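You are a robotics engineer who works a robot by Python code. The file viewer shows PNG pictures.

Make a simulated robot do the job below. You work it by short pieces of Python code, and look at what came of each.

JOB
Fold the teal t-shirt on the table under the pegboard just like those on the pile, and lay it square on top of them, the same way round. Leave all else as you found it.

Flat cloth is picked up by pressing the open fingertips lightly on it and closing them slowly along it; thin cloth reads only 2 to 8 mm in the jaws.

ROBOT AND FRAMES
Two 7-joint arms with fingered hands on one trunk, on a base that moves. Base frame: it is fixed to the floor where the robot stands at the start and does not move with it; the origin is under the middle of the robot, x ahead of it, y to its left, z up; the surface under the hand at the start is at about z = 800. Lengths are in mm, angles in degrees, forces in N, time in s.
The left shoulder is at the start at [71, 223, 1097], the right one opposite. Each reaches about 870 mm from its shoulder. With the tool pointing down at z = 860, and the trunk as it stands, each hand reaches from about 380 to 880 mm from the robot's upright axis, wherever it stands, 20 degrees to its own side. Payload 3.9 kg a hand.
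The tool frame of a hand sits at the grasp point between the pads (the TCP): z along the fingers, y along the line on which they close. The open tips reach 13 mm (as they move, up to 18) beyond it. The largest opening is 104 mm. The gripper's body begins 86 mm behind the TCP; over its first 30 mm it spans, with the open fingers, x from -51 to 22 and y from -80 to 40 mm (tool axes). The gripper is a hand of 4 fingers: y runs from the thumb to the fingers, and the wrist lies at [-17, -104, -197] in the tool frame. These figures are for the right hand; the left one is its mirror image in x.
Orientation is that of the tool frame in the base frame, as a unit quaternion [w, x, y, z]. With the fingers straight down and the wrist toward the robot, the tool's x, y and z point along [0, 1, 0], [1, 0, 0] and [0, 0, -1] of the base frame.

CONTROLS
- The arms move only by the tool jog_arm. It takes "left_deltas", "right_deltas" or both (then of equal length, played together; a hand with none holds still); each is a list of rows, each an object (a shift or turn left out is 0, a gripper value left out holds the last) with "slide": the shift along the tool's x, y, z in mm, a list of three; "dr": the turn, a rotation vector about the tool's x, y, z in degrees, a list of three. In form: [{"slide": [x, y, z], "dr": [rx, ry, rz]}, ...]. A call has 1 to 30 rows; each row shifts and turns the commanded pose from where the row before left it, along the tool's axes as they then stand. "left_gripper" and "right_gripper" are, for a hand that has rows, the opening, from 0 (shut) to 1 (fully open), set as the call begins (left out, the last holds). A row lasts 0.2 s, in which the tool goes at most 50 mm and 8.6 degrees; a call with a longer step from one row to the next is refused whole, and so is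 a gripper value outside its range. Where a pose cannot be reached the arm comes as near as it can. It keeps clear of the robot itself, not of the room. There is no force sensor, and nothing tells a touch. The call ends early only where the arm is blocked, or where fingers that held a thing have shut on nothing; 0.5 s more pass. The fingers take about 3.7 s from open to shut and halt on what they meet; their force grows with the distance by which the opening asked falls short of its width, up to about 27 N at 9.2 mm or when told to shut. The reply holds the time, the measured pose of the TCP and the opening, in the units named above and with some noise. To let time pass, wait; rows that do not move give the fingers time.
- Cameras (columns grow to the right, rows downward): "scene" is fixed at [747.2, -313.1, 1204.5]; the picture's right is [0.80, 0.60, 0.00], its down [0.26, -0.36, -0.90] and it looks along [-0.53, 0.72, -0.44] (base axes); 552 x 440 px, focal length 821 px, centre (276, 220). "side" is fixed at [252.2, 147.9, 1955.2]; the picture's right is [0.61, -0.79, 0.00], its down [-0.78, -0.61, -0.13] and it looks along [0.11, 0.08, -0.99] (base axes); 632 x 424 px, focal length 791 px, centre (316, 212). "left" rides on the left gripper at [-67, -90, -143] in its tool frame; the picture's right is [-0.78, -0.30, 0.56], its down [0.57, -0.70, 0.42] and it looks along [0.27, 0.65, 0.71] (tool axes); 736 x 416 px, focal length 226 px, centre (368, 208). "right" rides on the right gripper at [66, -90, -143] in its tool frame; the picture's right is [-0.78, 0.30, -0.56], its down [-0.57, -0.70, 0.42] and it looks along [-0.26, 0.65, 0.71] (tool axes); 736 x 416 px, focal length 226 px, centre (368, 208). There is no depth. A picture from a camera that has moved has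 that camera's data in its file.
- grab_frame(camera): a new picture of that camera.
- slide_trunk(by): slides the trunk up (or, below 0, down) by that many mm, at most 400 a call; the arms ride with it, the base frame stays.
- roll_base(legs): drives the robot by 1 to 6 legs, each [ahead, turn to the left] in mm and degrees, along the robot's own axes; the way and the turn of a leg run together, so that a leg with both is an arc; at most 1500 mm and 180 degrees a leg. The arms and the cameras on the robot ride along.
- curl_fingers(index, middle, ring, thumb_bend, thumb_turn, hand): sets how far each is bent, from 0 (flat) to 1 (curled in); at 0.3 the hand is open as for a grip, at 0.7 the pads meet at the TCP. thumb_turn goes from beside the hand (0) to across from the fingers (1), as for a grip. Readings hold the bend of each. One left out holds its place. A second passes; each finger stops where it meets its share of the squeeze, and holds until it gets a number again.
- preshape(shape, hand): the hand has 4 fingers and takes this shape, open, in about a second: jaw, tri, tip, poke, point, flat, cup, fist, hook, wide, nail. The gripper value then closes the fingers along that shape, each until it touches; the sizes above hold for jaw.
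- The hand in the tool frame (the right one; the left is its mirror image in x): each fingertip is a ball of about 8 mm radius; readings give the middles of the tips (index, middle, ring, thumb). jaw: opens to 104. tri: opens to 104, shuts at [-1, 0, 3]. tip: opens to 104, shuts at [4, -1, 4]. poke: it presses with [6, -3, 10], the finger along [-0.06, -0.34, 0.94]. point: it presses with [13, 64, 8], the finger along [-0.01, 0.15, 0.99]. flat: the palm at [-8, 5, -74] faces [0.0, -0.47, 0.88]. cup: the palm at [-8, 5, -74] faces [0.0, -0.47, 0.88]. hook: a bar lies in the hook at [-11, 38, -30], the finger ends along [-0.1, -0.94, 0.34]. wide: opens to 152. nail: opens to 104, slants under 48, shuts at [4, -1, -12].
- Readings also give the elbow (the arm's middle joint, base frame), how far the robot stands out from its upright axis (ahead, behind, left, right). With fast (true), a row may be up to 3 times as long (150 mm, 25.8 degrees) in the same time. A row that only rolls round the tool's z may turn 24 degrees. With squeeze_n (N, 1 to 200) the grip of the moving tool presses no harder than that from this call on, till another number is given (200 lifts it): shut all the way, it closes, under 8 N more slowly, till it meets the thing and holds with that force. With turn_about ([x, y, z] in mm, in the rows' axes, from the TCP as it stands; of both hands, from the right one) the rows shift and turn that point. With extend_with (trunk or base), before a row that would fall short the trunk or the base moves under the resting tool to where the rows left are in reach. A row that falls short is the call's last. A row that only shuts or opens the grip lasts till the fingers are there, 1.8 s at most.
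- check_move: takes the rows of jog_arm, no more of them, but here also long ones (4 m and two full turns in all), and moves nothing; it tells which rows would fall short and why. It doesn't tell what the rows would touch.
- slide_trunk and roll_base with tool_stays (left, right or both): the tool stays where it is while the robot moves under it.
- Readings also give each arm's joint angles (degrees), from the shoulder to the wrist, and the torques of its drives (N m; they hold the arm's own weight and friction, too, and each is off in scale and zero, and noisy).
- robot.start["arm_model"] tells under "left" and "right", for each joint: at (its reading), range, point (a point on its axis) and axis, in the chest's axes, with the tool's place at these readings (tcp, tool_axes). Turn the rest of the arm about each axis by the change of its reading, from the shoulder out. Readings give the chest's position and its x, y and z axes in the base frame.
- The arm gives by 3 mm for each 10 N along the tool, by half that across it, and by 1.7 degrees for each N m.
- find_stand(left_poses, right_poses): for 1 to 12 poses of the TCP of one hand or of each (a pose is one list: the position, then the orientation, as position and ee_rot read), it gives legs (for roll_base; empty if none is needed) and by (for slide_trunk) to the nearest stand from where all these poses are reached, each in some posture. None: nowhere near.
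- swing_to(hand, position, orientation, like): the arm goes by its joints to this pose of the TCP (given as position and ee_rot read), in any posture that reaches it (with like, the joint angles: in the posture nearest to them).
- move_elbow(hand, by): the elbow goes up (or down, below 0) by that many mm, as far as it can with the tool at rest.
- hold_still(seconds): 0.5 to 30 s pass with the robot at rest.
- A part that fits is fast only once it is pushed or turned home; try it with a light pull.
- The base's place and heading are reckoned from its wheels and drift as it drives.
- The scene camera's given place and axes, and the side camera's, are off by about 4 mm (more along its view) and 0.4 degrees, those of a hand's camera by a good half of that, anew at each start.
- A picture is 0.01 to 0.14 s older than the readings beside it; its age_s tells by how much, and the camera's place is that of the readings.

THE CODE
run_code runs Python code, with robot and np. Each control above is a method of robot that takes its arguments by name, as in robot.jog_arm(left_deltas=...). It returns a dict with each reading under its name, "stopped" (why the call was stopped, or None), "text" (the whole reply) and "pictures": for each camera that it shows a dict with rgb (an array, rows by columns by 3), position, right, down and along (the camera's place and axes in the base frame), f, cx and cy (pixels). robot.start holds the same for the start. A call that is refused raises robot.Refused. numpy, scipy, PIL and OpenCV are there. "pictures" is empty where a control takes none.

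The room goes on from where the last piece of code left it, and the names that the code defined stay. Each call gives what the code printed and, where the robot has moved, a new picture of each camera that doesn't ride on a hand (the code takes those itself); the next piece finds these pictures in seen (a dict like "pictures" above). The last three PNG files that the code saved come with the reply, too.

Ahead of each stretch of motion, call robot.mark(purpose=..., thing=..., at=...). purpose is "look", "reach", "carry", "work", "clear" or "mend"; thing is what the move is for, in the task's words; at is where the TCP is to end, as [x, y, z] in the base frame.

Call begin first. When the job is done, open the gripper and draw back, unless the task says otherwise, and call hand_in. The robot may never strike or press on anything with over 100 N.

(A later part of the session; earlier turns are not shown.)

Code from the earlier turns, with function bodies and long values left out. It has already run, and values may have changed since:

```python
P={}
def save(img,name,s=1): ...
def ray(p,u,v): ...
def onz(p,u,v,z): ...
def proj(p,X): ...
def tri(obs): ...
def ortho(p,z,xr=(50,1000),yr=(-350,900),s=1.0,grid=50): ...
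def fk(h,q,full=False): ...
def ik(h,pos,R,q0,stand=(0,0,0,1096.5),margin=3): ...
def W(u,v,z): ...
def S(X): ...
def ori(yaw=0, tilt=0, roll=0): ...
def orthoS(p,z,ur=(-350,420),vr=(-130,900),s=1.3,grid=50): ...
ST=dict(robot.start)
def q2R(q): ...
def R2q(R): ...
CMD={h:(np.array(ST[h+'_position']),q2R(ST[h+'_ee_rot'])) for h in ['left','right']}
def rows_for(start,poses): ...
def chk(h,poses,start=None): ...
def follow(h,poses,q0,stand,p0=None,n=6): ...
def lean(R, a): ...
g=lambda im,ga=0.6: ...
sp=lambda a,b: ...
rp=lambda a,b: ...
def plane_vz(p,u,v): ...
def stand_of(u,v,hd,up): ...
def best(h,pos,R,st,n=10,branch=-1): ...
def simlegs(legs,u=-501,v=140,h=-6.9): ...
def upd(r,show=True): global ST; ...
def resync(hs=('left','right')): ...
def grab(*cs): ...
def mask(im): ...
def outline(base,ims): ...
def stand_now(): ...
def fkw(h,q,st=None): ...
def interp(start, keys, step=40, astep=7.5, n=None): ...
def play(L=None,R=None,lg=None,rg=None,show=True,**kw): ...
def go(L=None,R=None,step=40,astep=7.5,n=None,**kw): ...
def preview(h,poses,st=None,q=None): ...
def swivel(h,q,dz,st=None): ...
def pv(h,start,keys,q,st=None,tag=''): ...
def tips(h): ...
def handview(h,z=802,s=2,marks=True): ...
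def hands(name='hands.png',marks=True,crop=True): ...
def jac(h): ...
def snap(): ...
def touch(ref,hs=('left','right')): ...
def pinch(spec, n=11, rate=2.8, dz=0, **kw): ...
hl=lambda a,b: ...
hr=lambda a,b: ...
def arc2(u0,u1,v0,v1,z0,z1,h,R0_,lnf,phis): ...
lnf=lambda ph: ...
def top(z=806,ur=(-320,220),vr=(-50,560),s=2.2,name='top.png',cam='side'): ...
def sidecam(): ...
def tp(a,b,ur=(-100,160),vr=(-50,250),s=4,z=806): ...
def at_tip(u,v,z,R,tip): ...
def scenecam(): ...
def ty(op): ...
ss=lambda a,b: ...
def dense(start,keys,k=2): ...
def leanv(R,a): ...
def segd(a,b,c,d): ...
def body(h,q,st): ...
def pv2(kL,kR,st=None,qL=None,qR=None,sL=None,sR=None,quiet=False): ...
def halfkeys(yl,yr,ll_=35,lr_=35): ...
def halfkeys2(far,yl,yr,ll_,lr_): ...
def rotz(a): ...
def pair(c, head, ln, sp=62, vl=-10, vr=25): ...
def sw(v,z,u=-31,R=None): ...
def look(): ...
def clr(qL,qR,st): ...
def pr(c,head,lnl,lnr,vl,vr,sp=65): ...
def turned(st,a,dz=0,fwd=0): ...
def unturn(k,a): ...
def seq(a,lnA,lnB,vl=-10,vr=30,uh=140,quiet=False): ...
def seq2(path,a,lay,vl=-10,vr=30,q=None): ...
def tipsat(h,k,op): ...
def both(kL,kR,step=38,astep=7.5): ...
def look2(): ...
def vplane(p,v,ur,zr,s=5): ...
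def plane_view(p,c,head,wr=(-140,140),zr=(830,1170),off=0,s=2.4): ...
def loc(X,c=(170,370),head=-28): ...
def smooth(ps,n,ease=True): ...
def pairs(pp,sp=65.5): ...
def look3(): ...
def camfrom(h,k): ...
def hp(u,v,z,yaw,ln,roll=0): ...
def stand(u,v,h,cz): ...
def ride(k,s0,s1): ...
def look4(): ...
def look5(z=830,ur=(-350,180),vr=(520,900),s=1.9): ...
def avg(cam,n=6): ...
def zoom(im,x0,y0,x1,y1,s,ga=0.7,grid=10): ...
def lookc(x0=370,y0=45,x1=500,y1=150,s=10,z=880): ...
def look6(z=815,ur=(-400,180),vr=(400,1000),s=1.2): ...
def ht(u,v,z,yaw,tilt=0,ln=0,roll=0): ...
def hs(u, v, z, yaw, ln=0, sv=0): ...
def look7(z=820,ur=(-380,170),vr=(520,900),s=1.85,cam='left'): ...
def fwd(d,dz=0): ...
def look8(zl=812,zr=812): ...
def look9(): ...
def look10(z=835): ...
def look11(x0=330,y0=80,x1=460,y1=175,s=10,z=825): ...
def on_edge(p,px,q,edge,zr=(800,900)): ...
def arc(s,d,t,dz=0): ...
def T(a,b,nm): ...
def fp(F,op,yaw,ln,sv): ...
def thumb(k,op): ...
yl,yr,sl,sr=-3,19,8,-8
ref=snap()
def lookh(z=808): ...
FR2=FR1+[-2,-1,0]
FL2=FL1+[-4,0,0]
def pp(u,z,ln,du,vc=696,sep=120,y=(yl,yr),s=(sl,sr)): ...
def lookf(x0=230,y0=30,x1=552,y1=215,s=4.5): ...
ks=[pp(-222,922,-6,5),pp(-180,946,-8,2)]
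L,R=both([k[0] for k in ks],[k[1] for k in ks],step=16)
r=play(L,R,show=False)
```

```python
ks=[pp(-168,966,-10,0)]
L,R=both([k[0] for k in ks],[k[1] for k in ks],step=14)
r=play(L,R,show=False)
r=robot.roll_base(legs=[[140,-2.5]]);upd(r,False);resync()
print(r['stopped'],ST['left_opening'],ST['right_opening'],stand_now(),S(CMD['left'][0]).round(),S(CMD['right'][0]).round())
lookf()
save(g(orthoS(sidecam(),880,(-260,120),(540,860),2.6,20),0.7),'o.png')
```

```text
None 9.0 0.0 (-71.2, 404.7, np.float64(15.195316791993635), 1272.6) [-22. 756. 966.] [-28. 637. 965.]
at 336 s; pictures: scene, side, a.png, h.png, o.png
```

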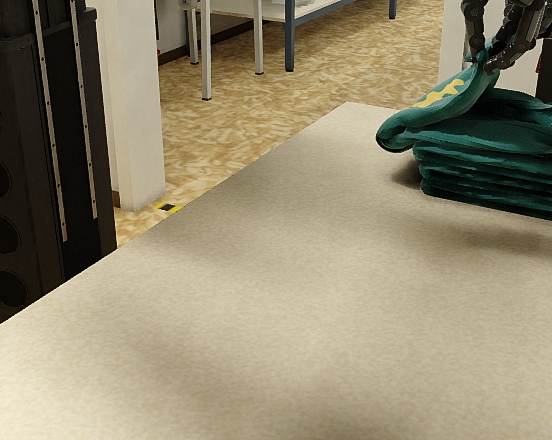

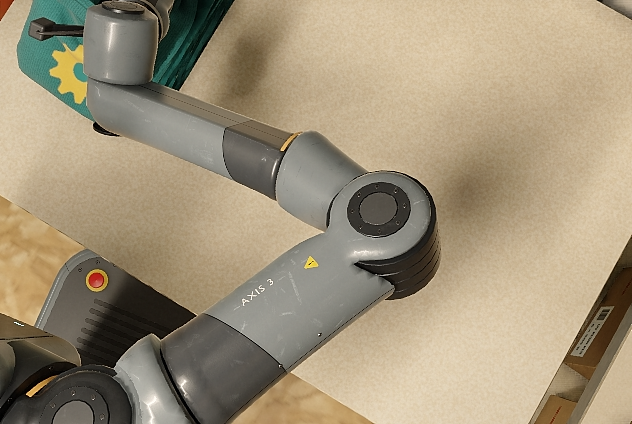

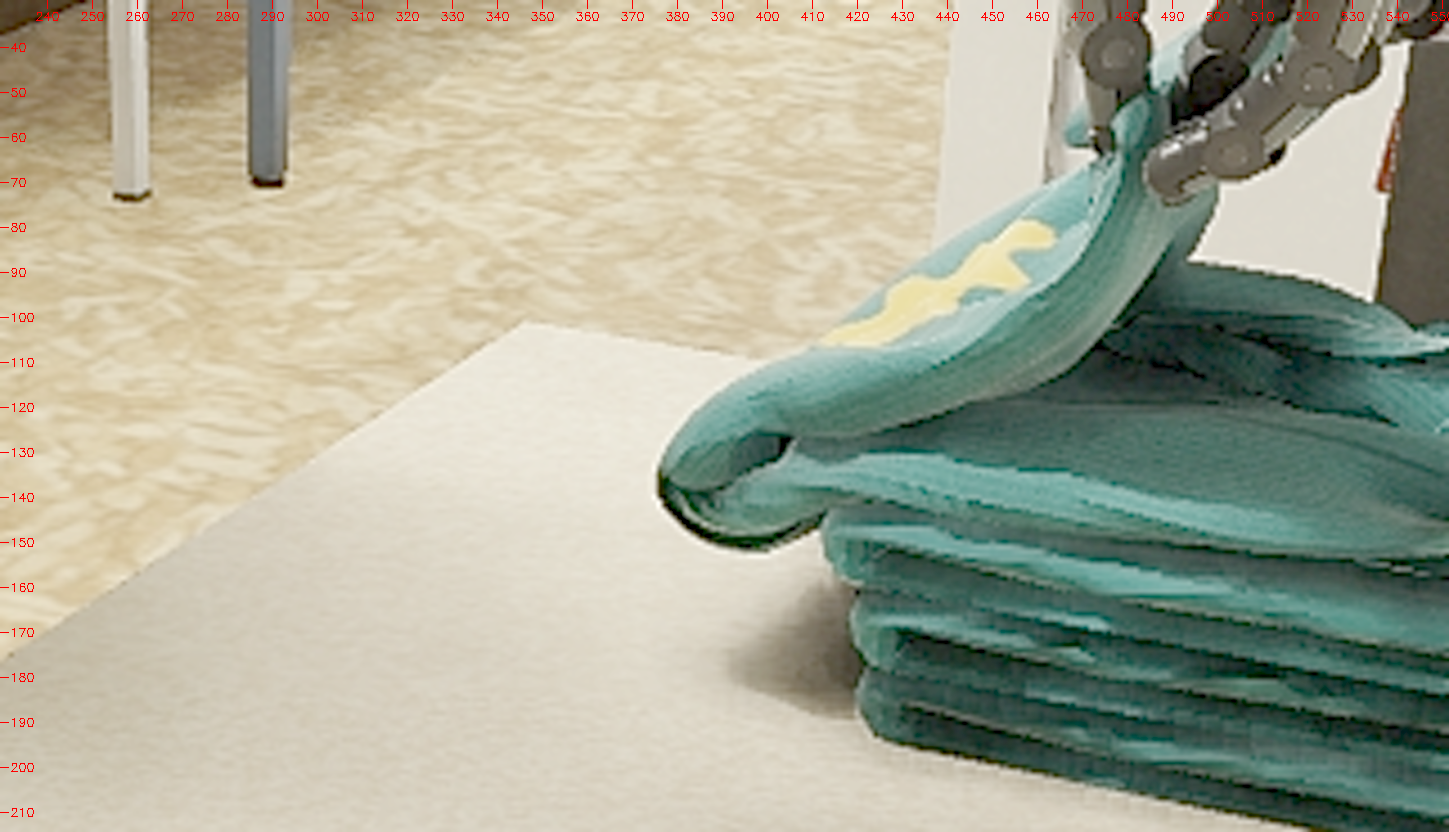

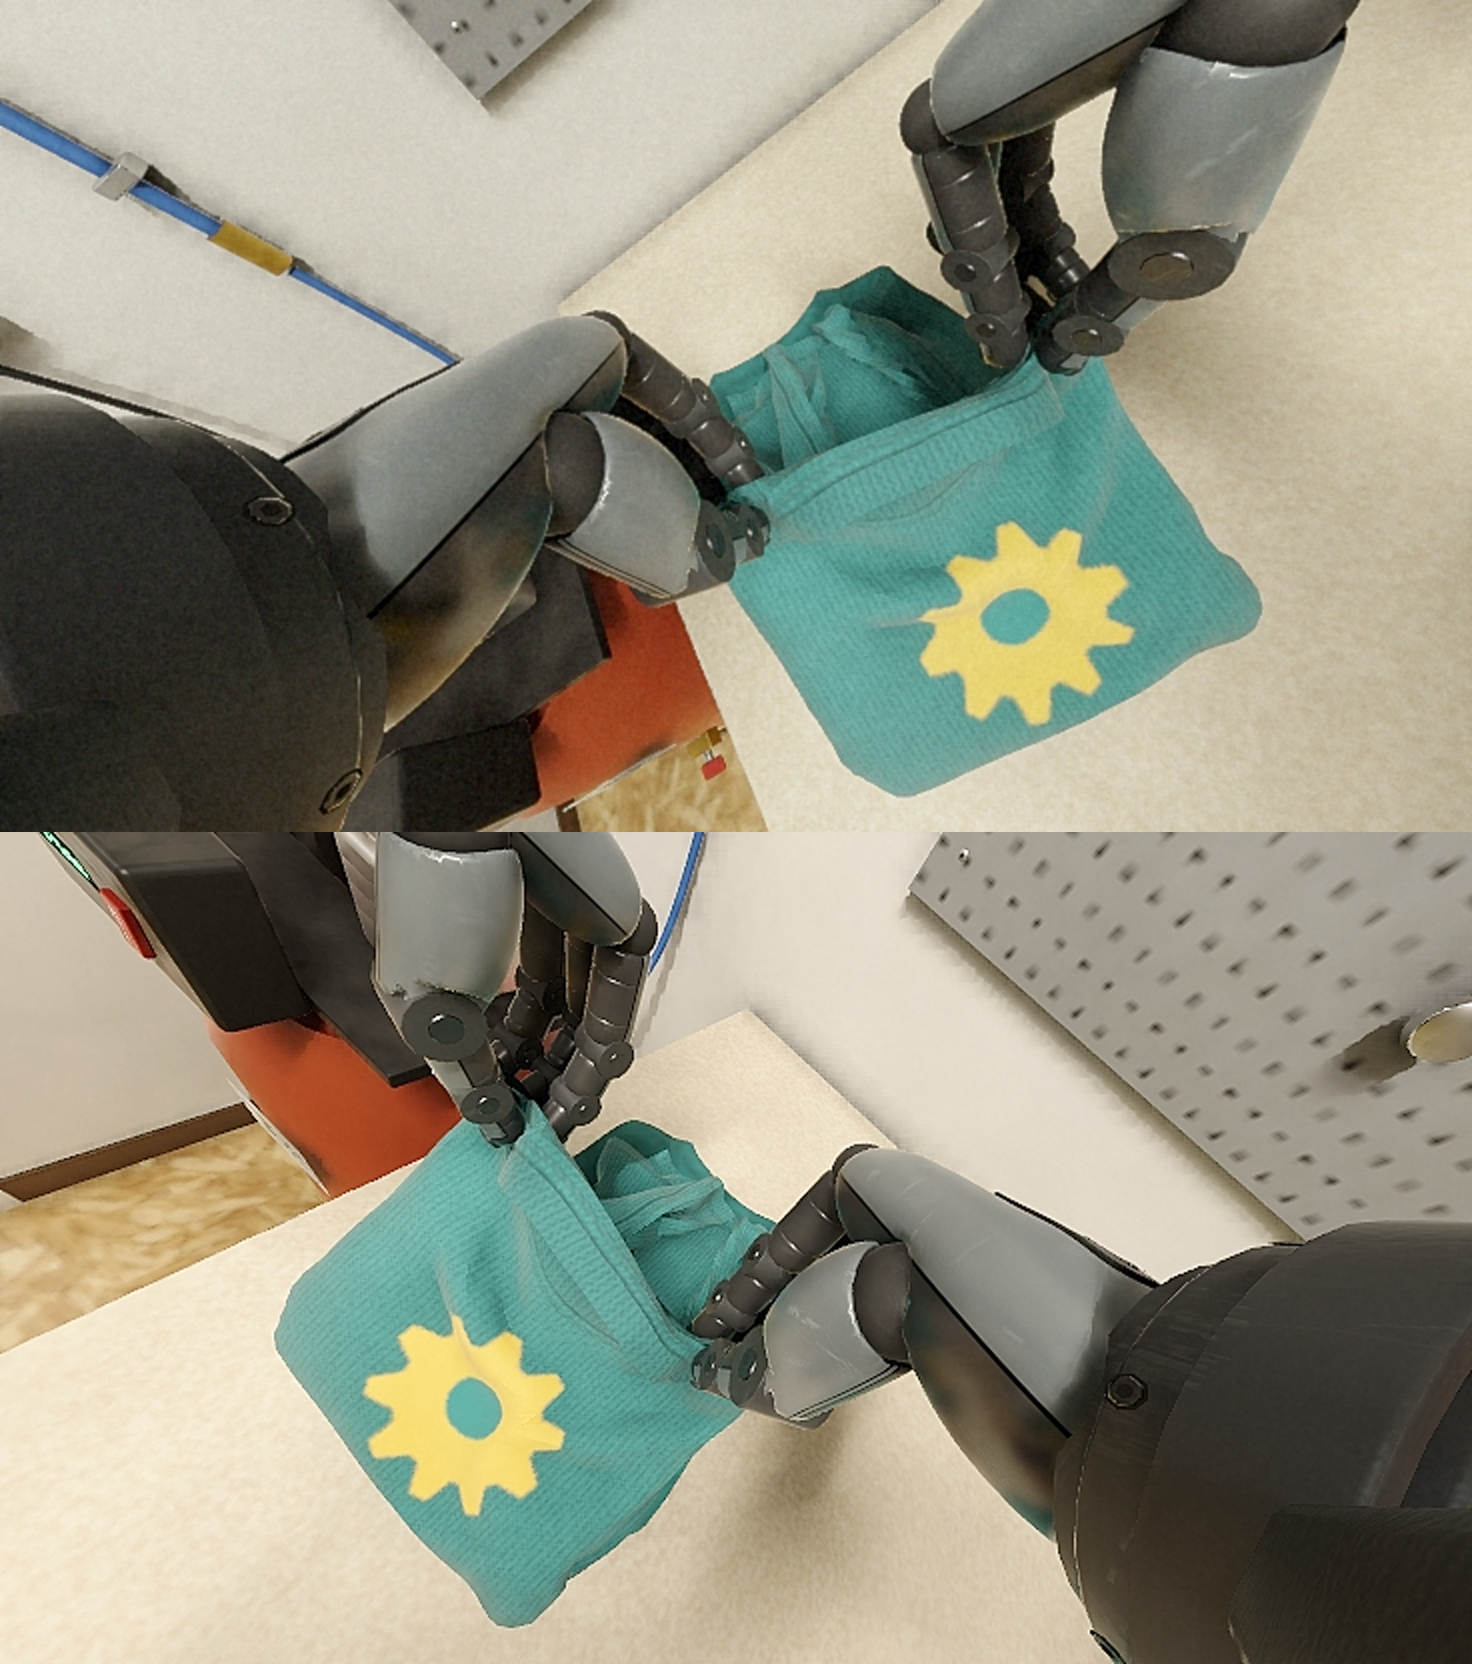

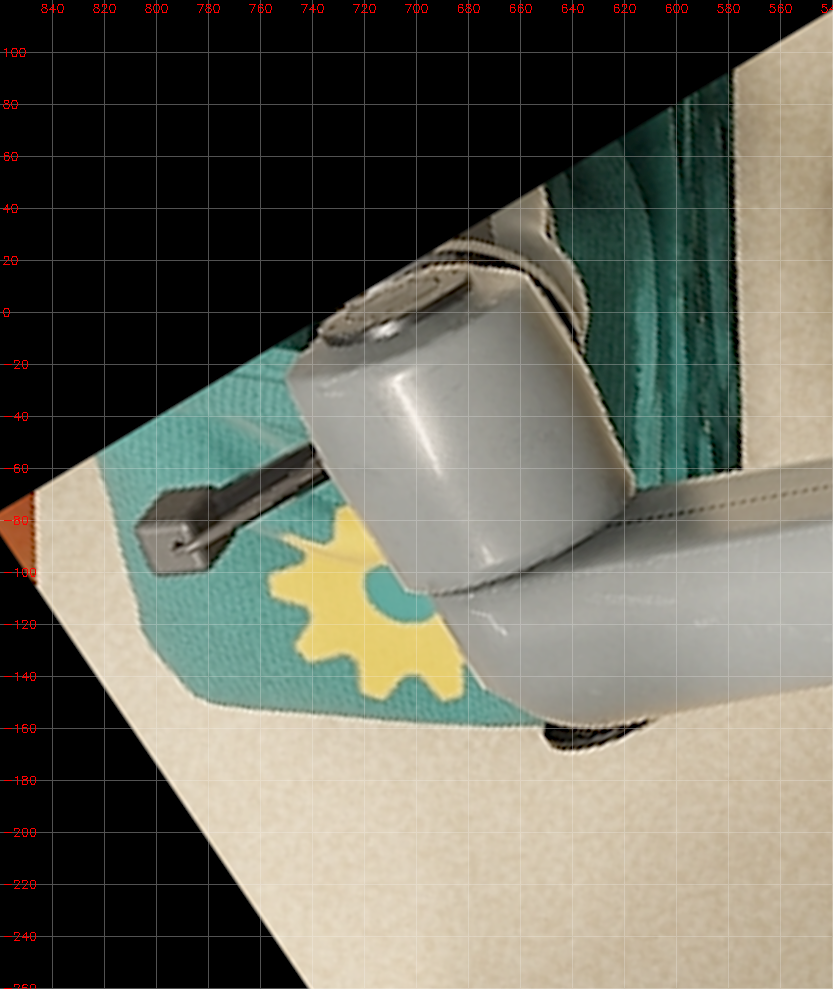

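```python
ks=[pp(8,950,-15,-4),pp(40,925,-20,-10)]
pv2([k[0] for k in ks],[k[1] for k in ks])
L,R=both([k[0] for k in ks],[k[1] for k in ks],step=13,astep=4)
r=play(L,R,show=False);print(r['stopped'],ST['left_opening'],ST['right_opening'])
lookf(330,30,552,215,6)
save(np.hstack([g(orthoS(p,878,(-190,170),(560,850),1.9,20),0.7) for p in (P['left'],P['right'],sidecam())]),'o.png')
```

```text
[  6. 756. 950.] [ 10. 636. 950.] err 0 0 marg (30, 4) (33, 4) clear 32 elL [-312. 1021. 1239.] elR [-133.  240. 1267.] minv 233
[ 35. 756. 925.] [ 45. 636. 925.] err 0 0 marg (44, 4) (45, 4) clear 33 elL [-282.  995. 1226.] elR [-126.  263. 1256.] minv 250
None 9.0 0.0
at 338 s; pictures: scene, side, a.png, h.png, o.png
```

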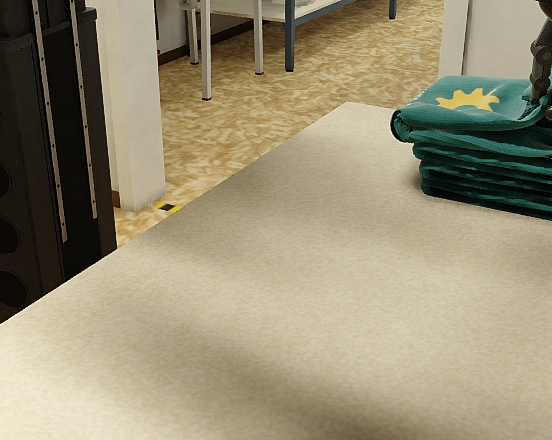

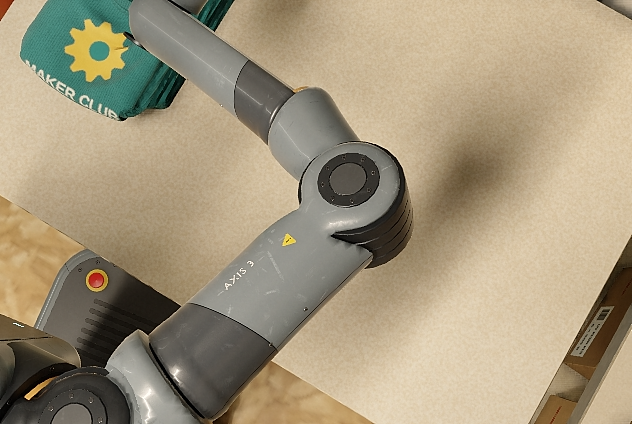

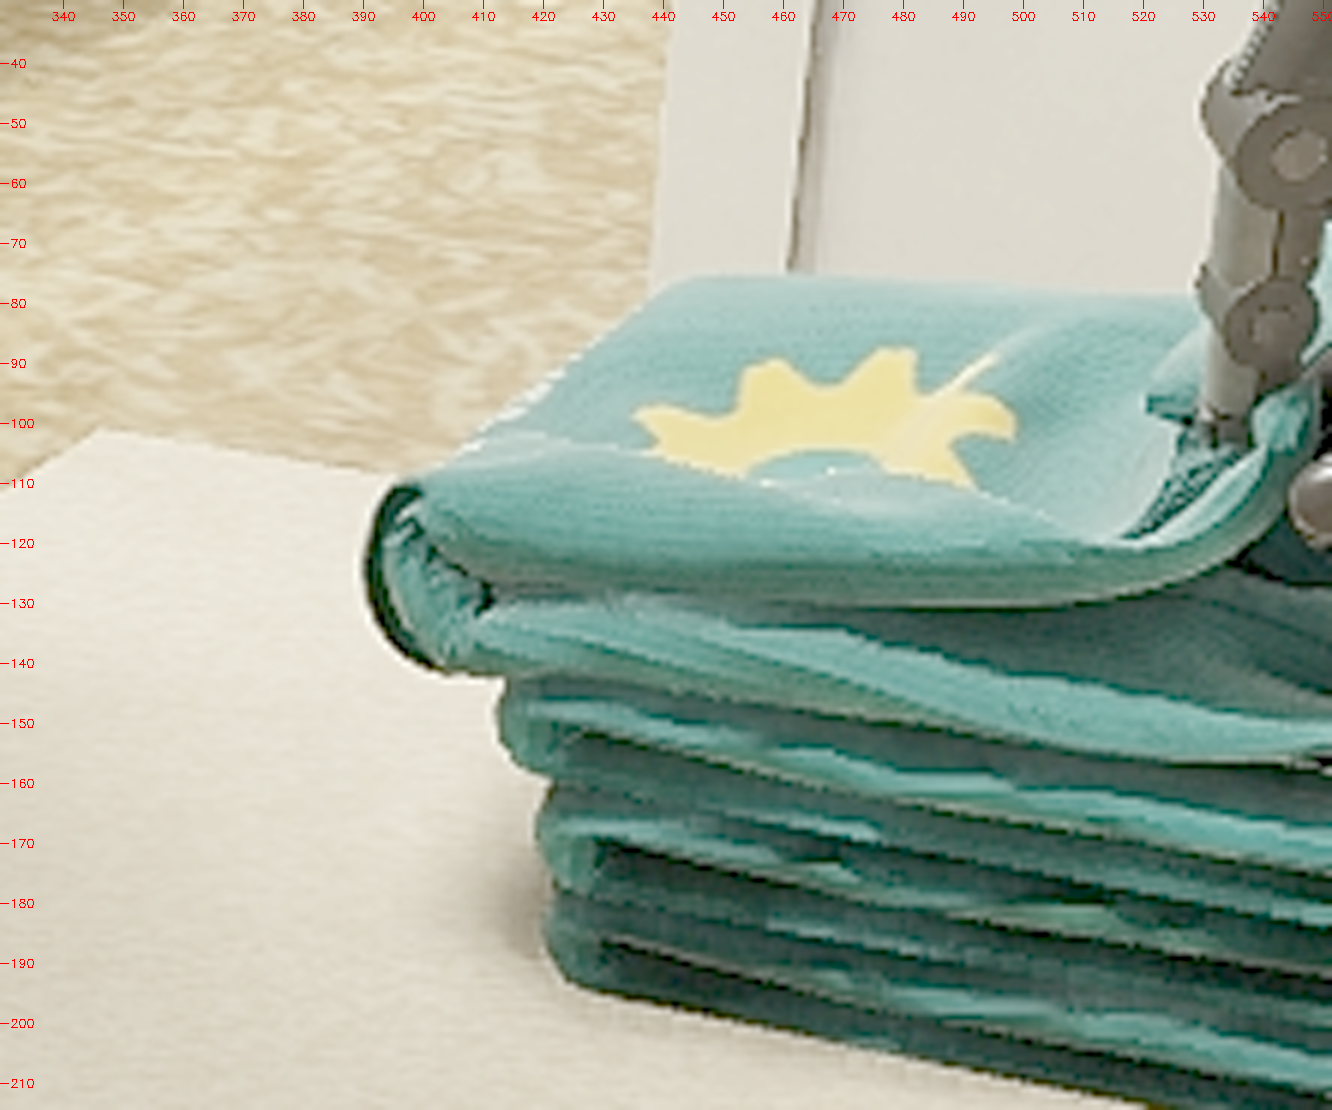

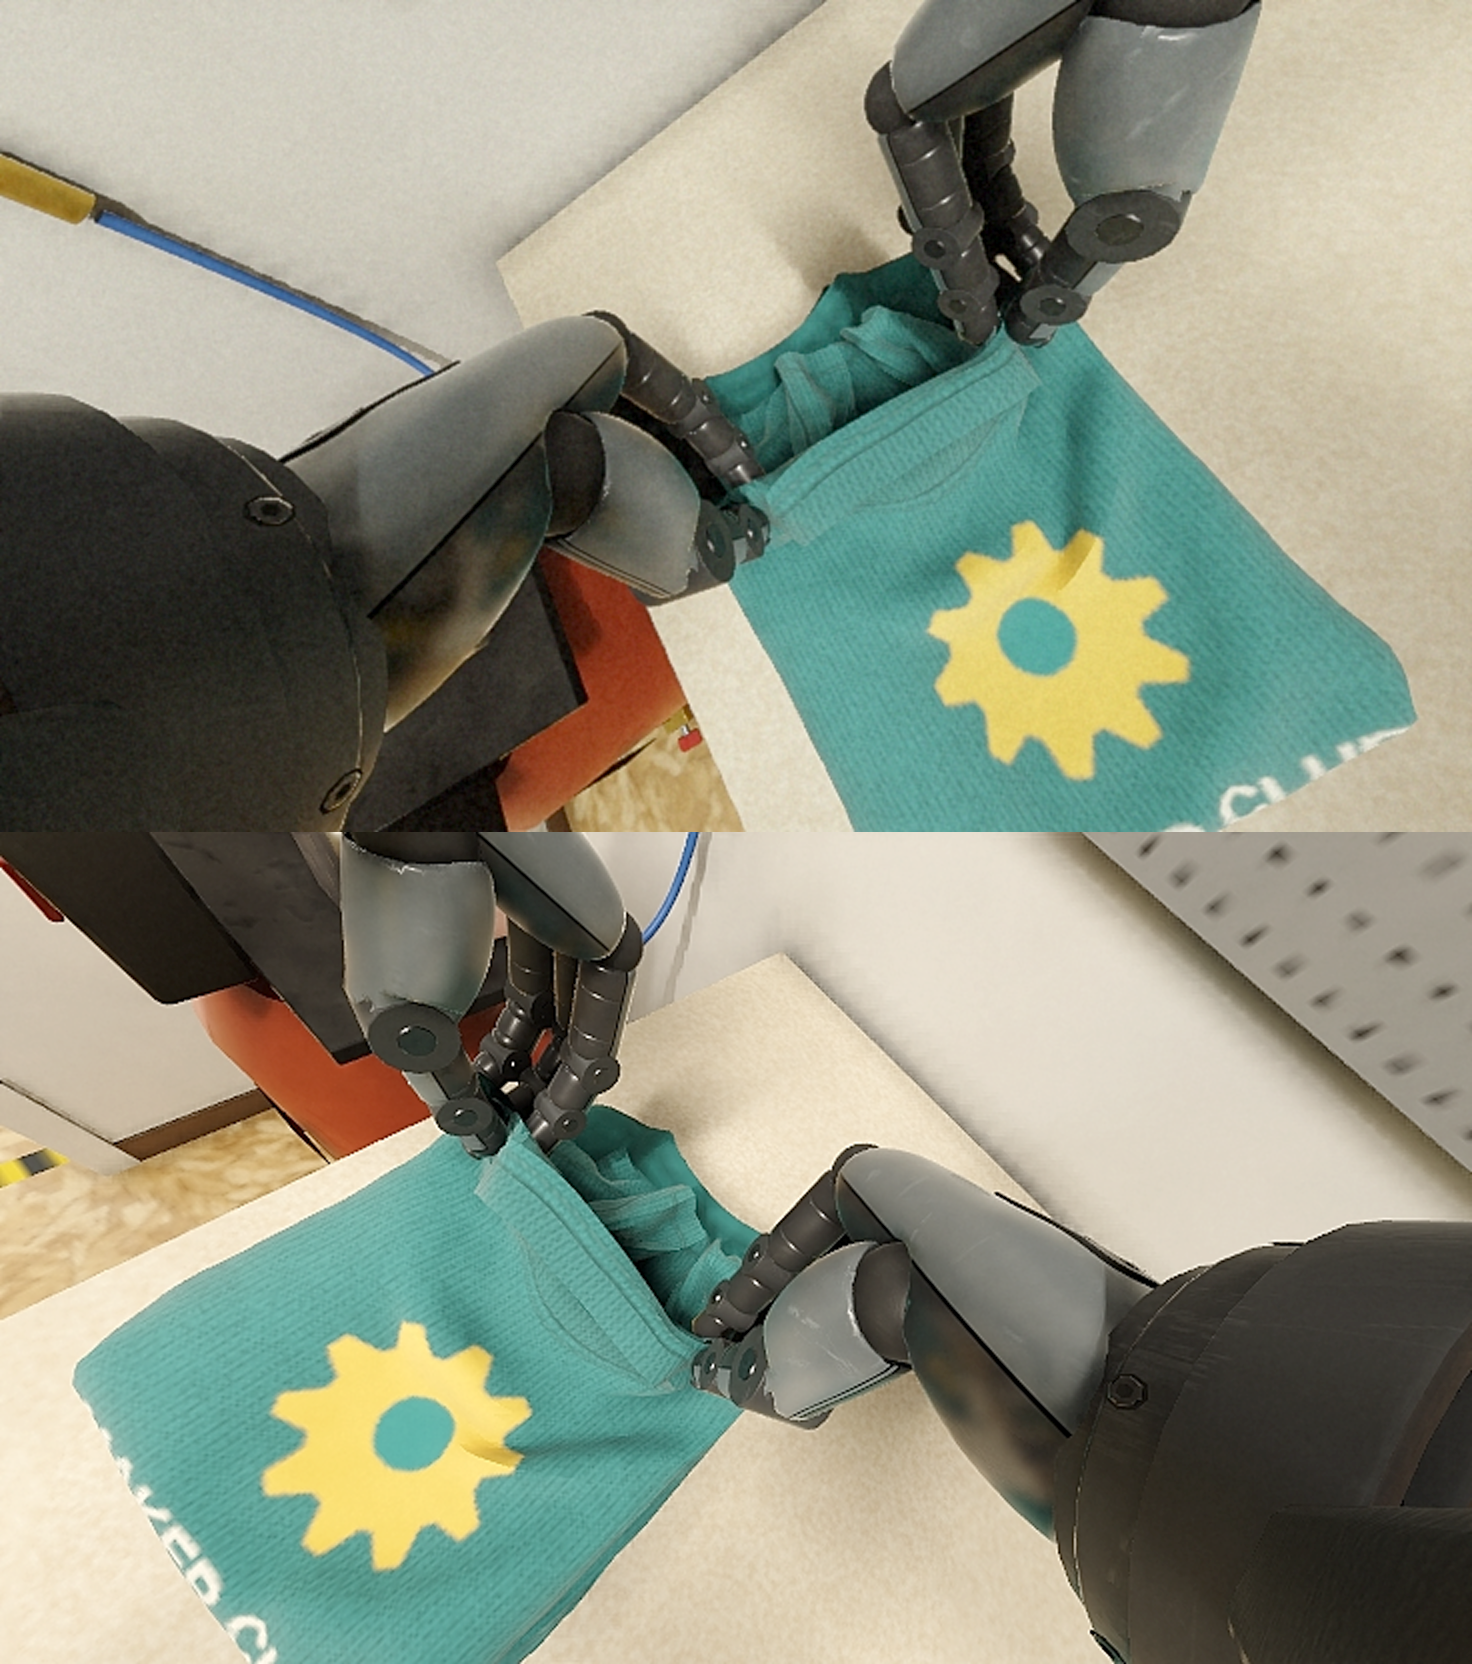

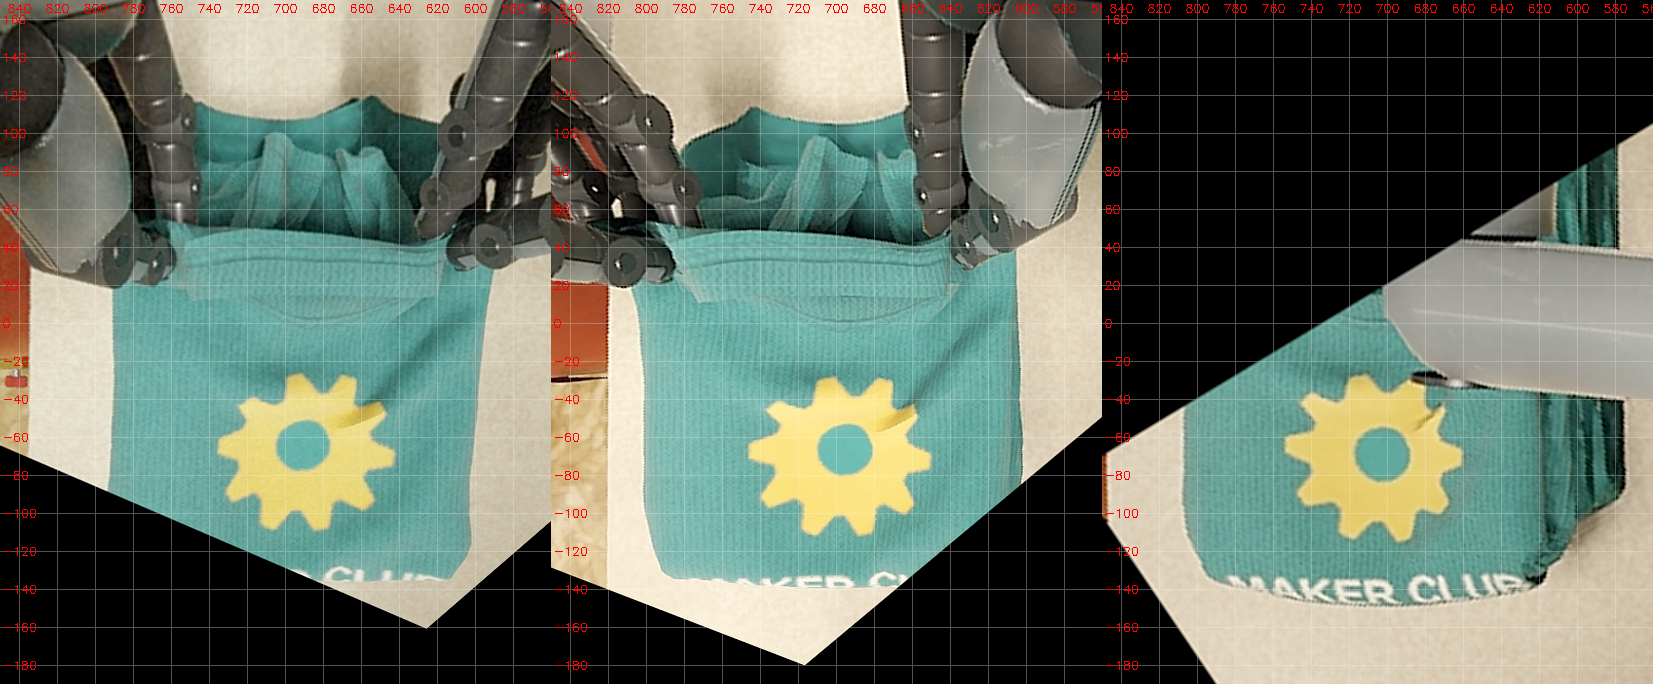

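```python
ks=[pp(66,919,-24,-10),pp(88,912,-27,-9)]
pv2([k[0] for k in ks],[k[1] for k in ks])
ref=snap()
L,R=both([k[0] for k in ks],[k[1] for k in ks],step=10,astep=3)
r=play(L,R,show=False);print(r['stopped'],ST['left_opening'],ST['right_opening'])
lookf(330,30,552,215,6)
save(np.hstack([g(orthoS(p,885,(-190,170),(560,850),1.9,20),0.7) for p in (P['left'],P['right'],sidecam())]),'o.png')
for h in('left','right'):print(h,[S(t).round().tolist() for t in tips(h)])
```

```text
[ 61. 756. 919.] [ 71. 636. 919.] err 0 0 marg (54, 6) (56, 4) clear 34 elL [-258.  967. 1218.] elR [-123.  284. 1249.] minv 284
[ 84. 756. 912.] [ 93. 636. 912.] err 0 0 marg (51, 6) (58, 2) clear 35 elL [-237.  938. 1212.] elR [-121.  306. 1237.] minv 306
None 8.4 0.0
left [[88.0, 745.0, 909.0], [90.0, 765.0, 905.0], [90.0, 784.0, 905.0], [74.0, 756.0, 918.0]]
right [[91.0, 645.0, 911.0], [97.0, 628.0, 904.0], [100.0, 610.0, 904.0], [81.0, 632.0, 914.0]]
at 340 s; pictures: scene, side, a.png, h.png, o.png
```

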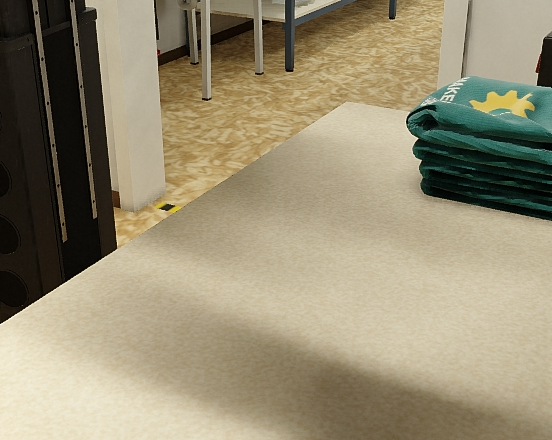

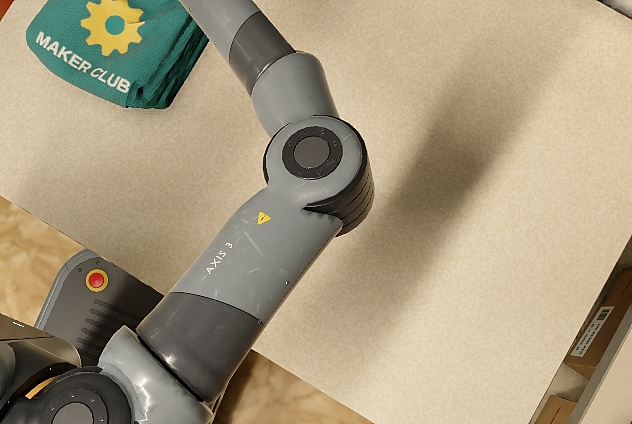

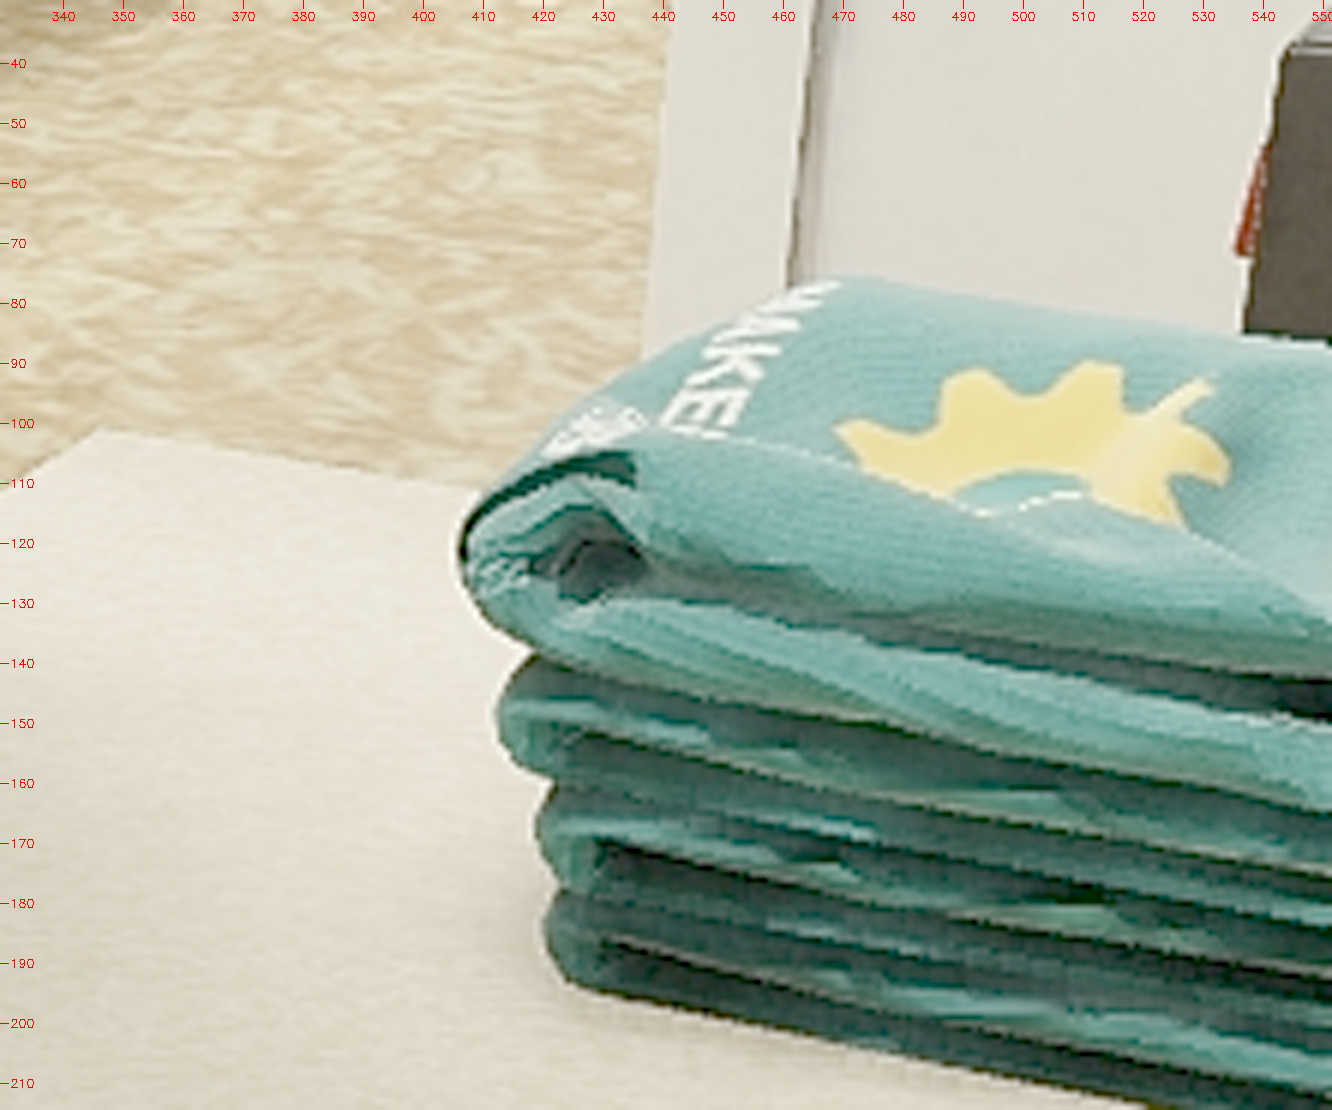

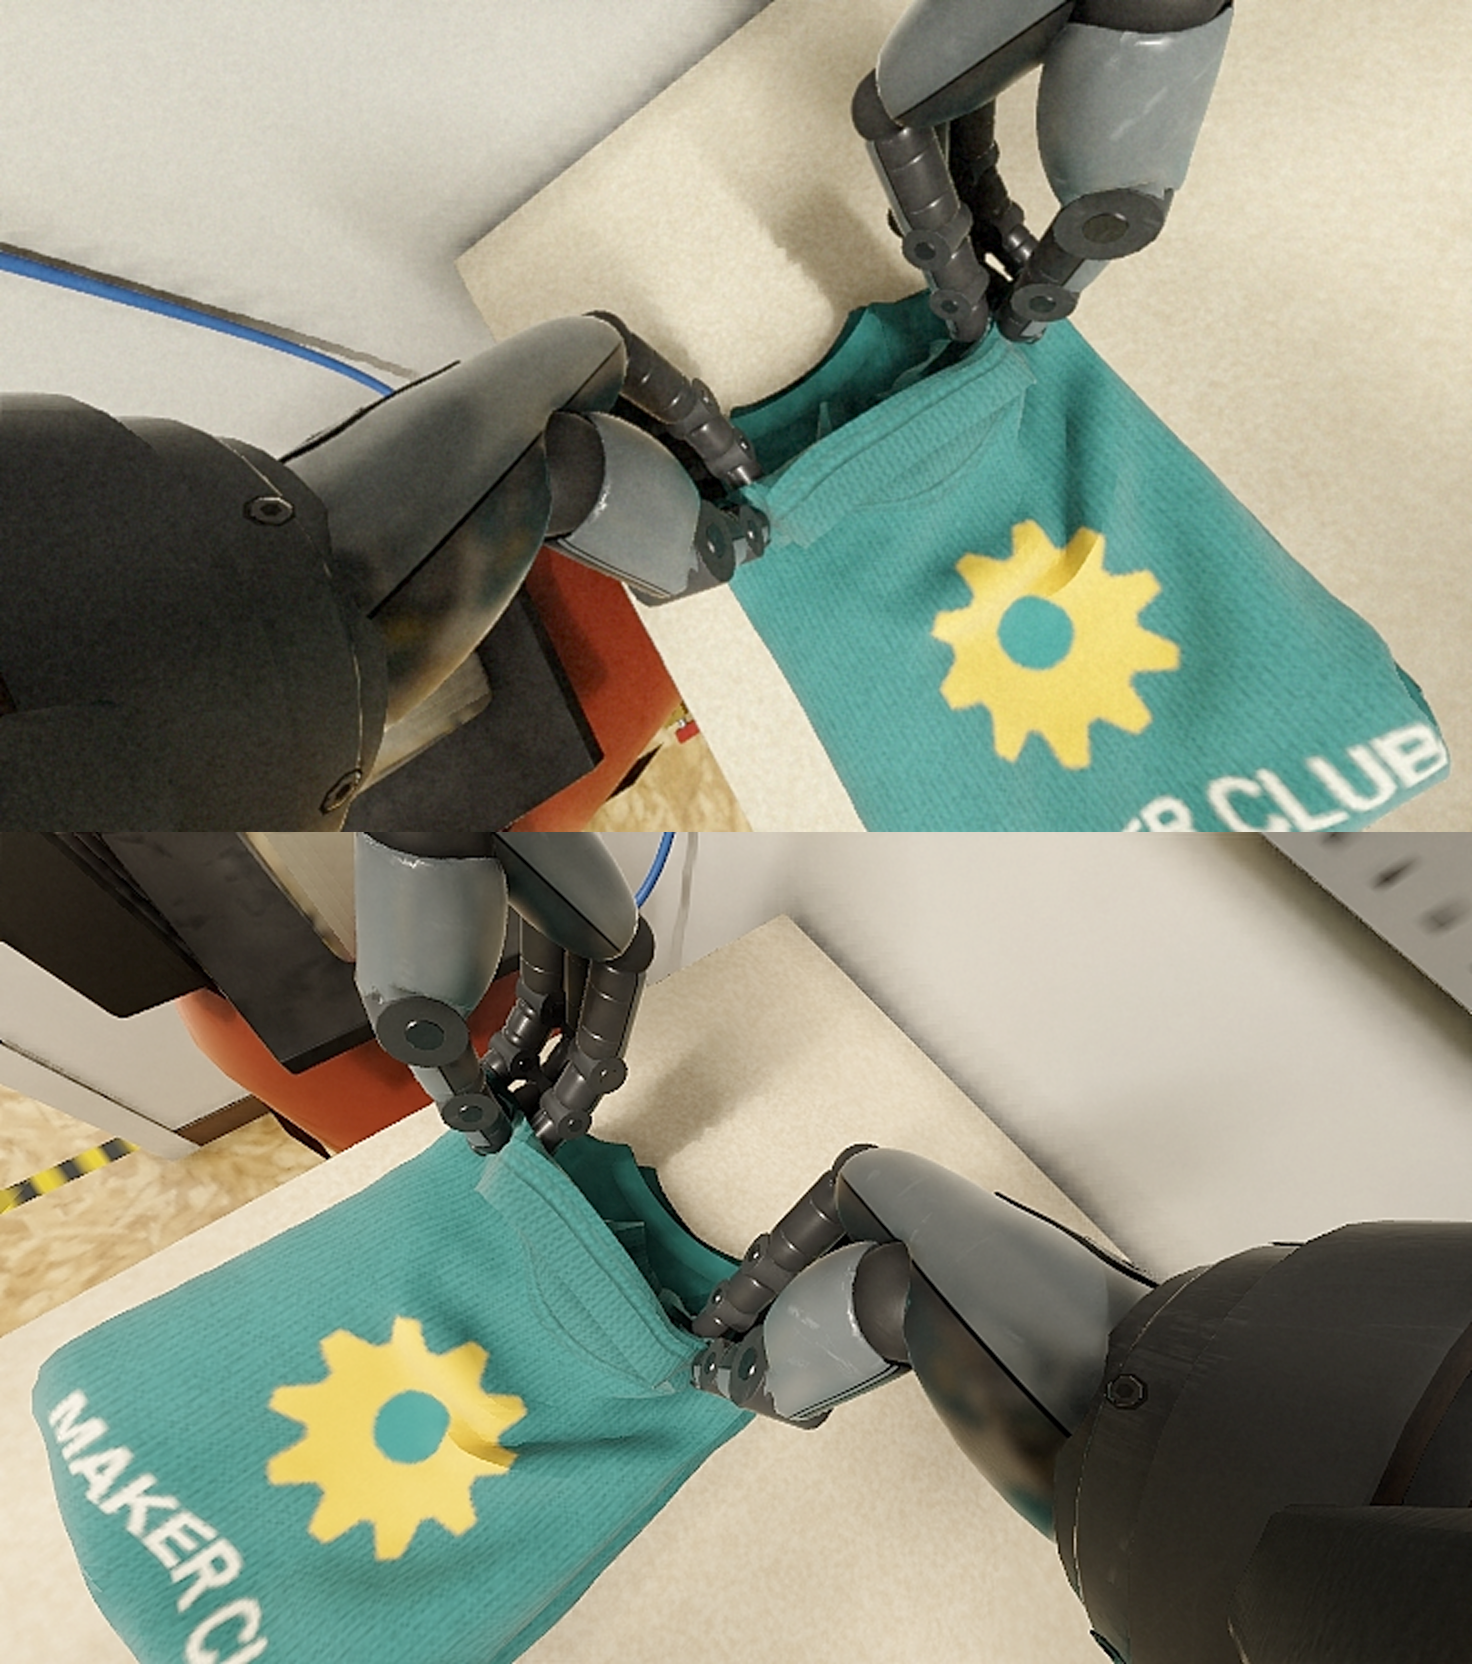

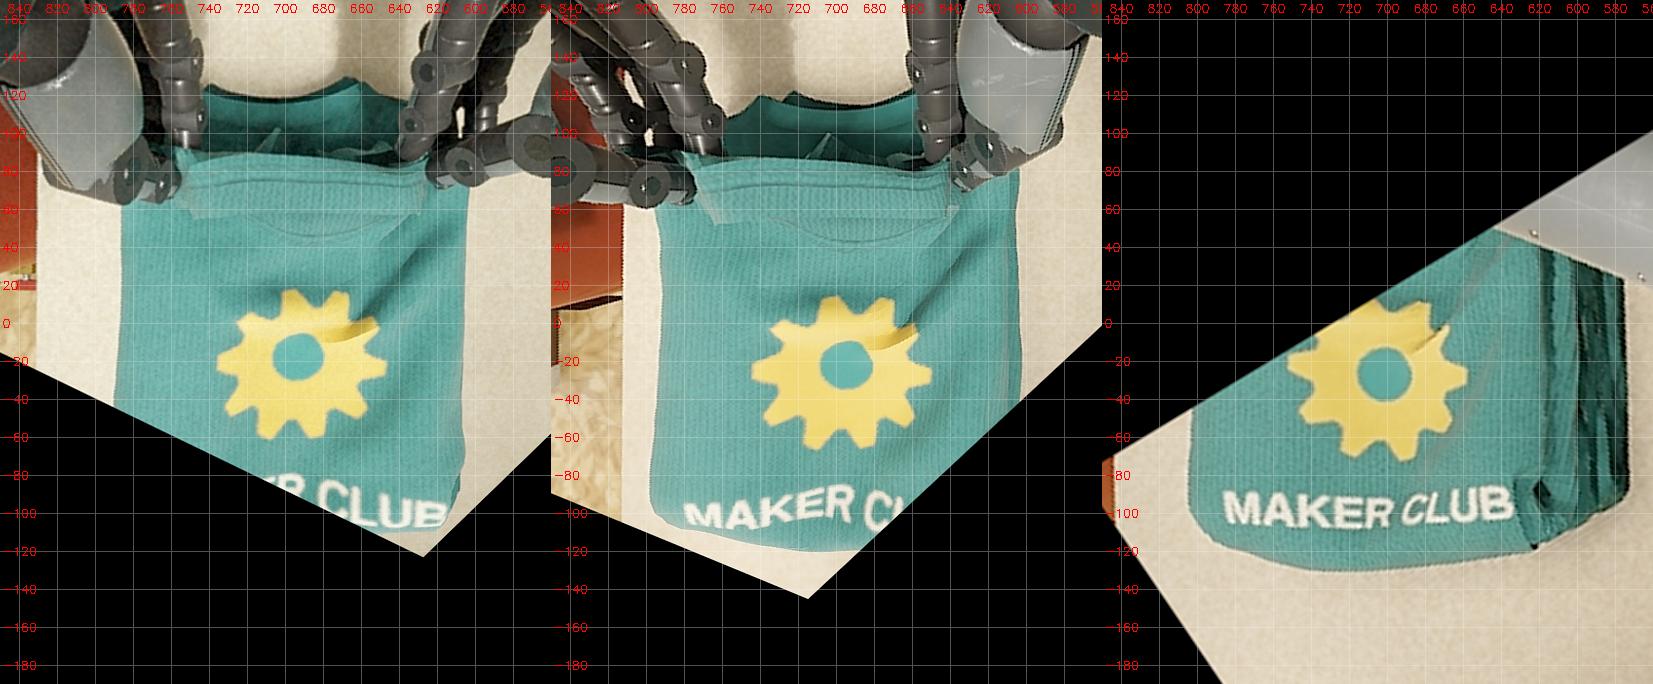

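```python
def tp(T,op,yaw,ln,sv):
    R=hs(0,0,0,yaw,ln,sv)[1];return at_tip(*T,R,(0,-ty(op)-0.5,3))
k=pp(91,900,-27,-9)
L,R=both([k[0]],[k[1]],step=7)
r=play(L,R,show=False)
TL,TR=thumb(k[0],2),thumb(k[1],2);print(TL.round(),TR.round())
L=[];R=[]
for i in range(1,8):
    op=min(36,2+5.6*i);ln=-27+27*max(0,(i-2)/5)
    d=np.array([0.8*i,0,-0.7*i])
    L.append(tp(TL+d,op,yl,ln,sl));R.append(tp(TR+d,op,yr,ln,sr))
pv2([L[-1]],[R[-1]])
r=play(L,R,lg=0.35,rg=0.35,show=False);print(r['stopped'])
lookf(330,30,552,215,6)
save(np.hstack([g(orthoS(p,885,(-100,190),(560,850),2.6,20),0.7) for p in (P['left'],P['right'])]),'o.png')
for h in('left','right'):print(h,[S(t).round().tolist() for t in tips(h)])
```

```text
[ 77. 757. 901.] [ 86. 633. 901.]
[109. 756. 900.] [117. 641. 900.] err 0 0 marg (52, 4) (55, 4) clear 22 elL [-287.  980. 1178.] elR [-136.  274. 1202.] minv 274
None
left [[133.0, 744.0, 899.0], [134.0, 764.0, 896.0], [134.0, 785.0, 896.0], [81.0, 755.0, 898.0]]
right [[136.0, 660.0, 900.0], [144.0, 641.0, 897.0], [151.0, 620.0, 899.0], [90.0, 633.0, 897.0]]
at 343 s; pictures: scene, side, a.png, h.png, o.png
```

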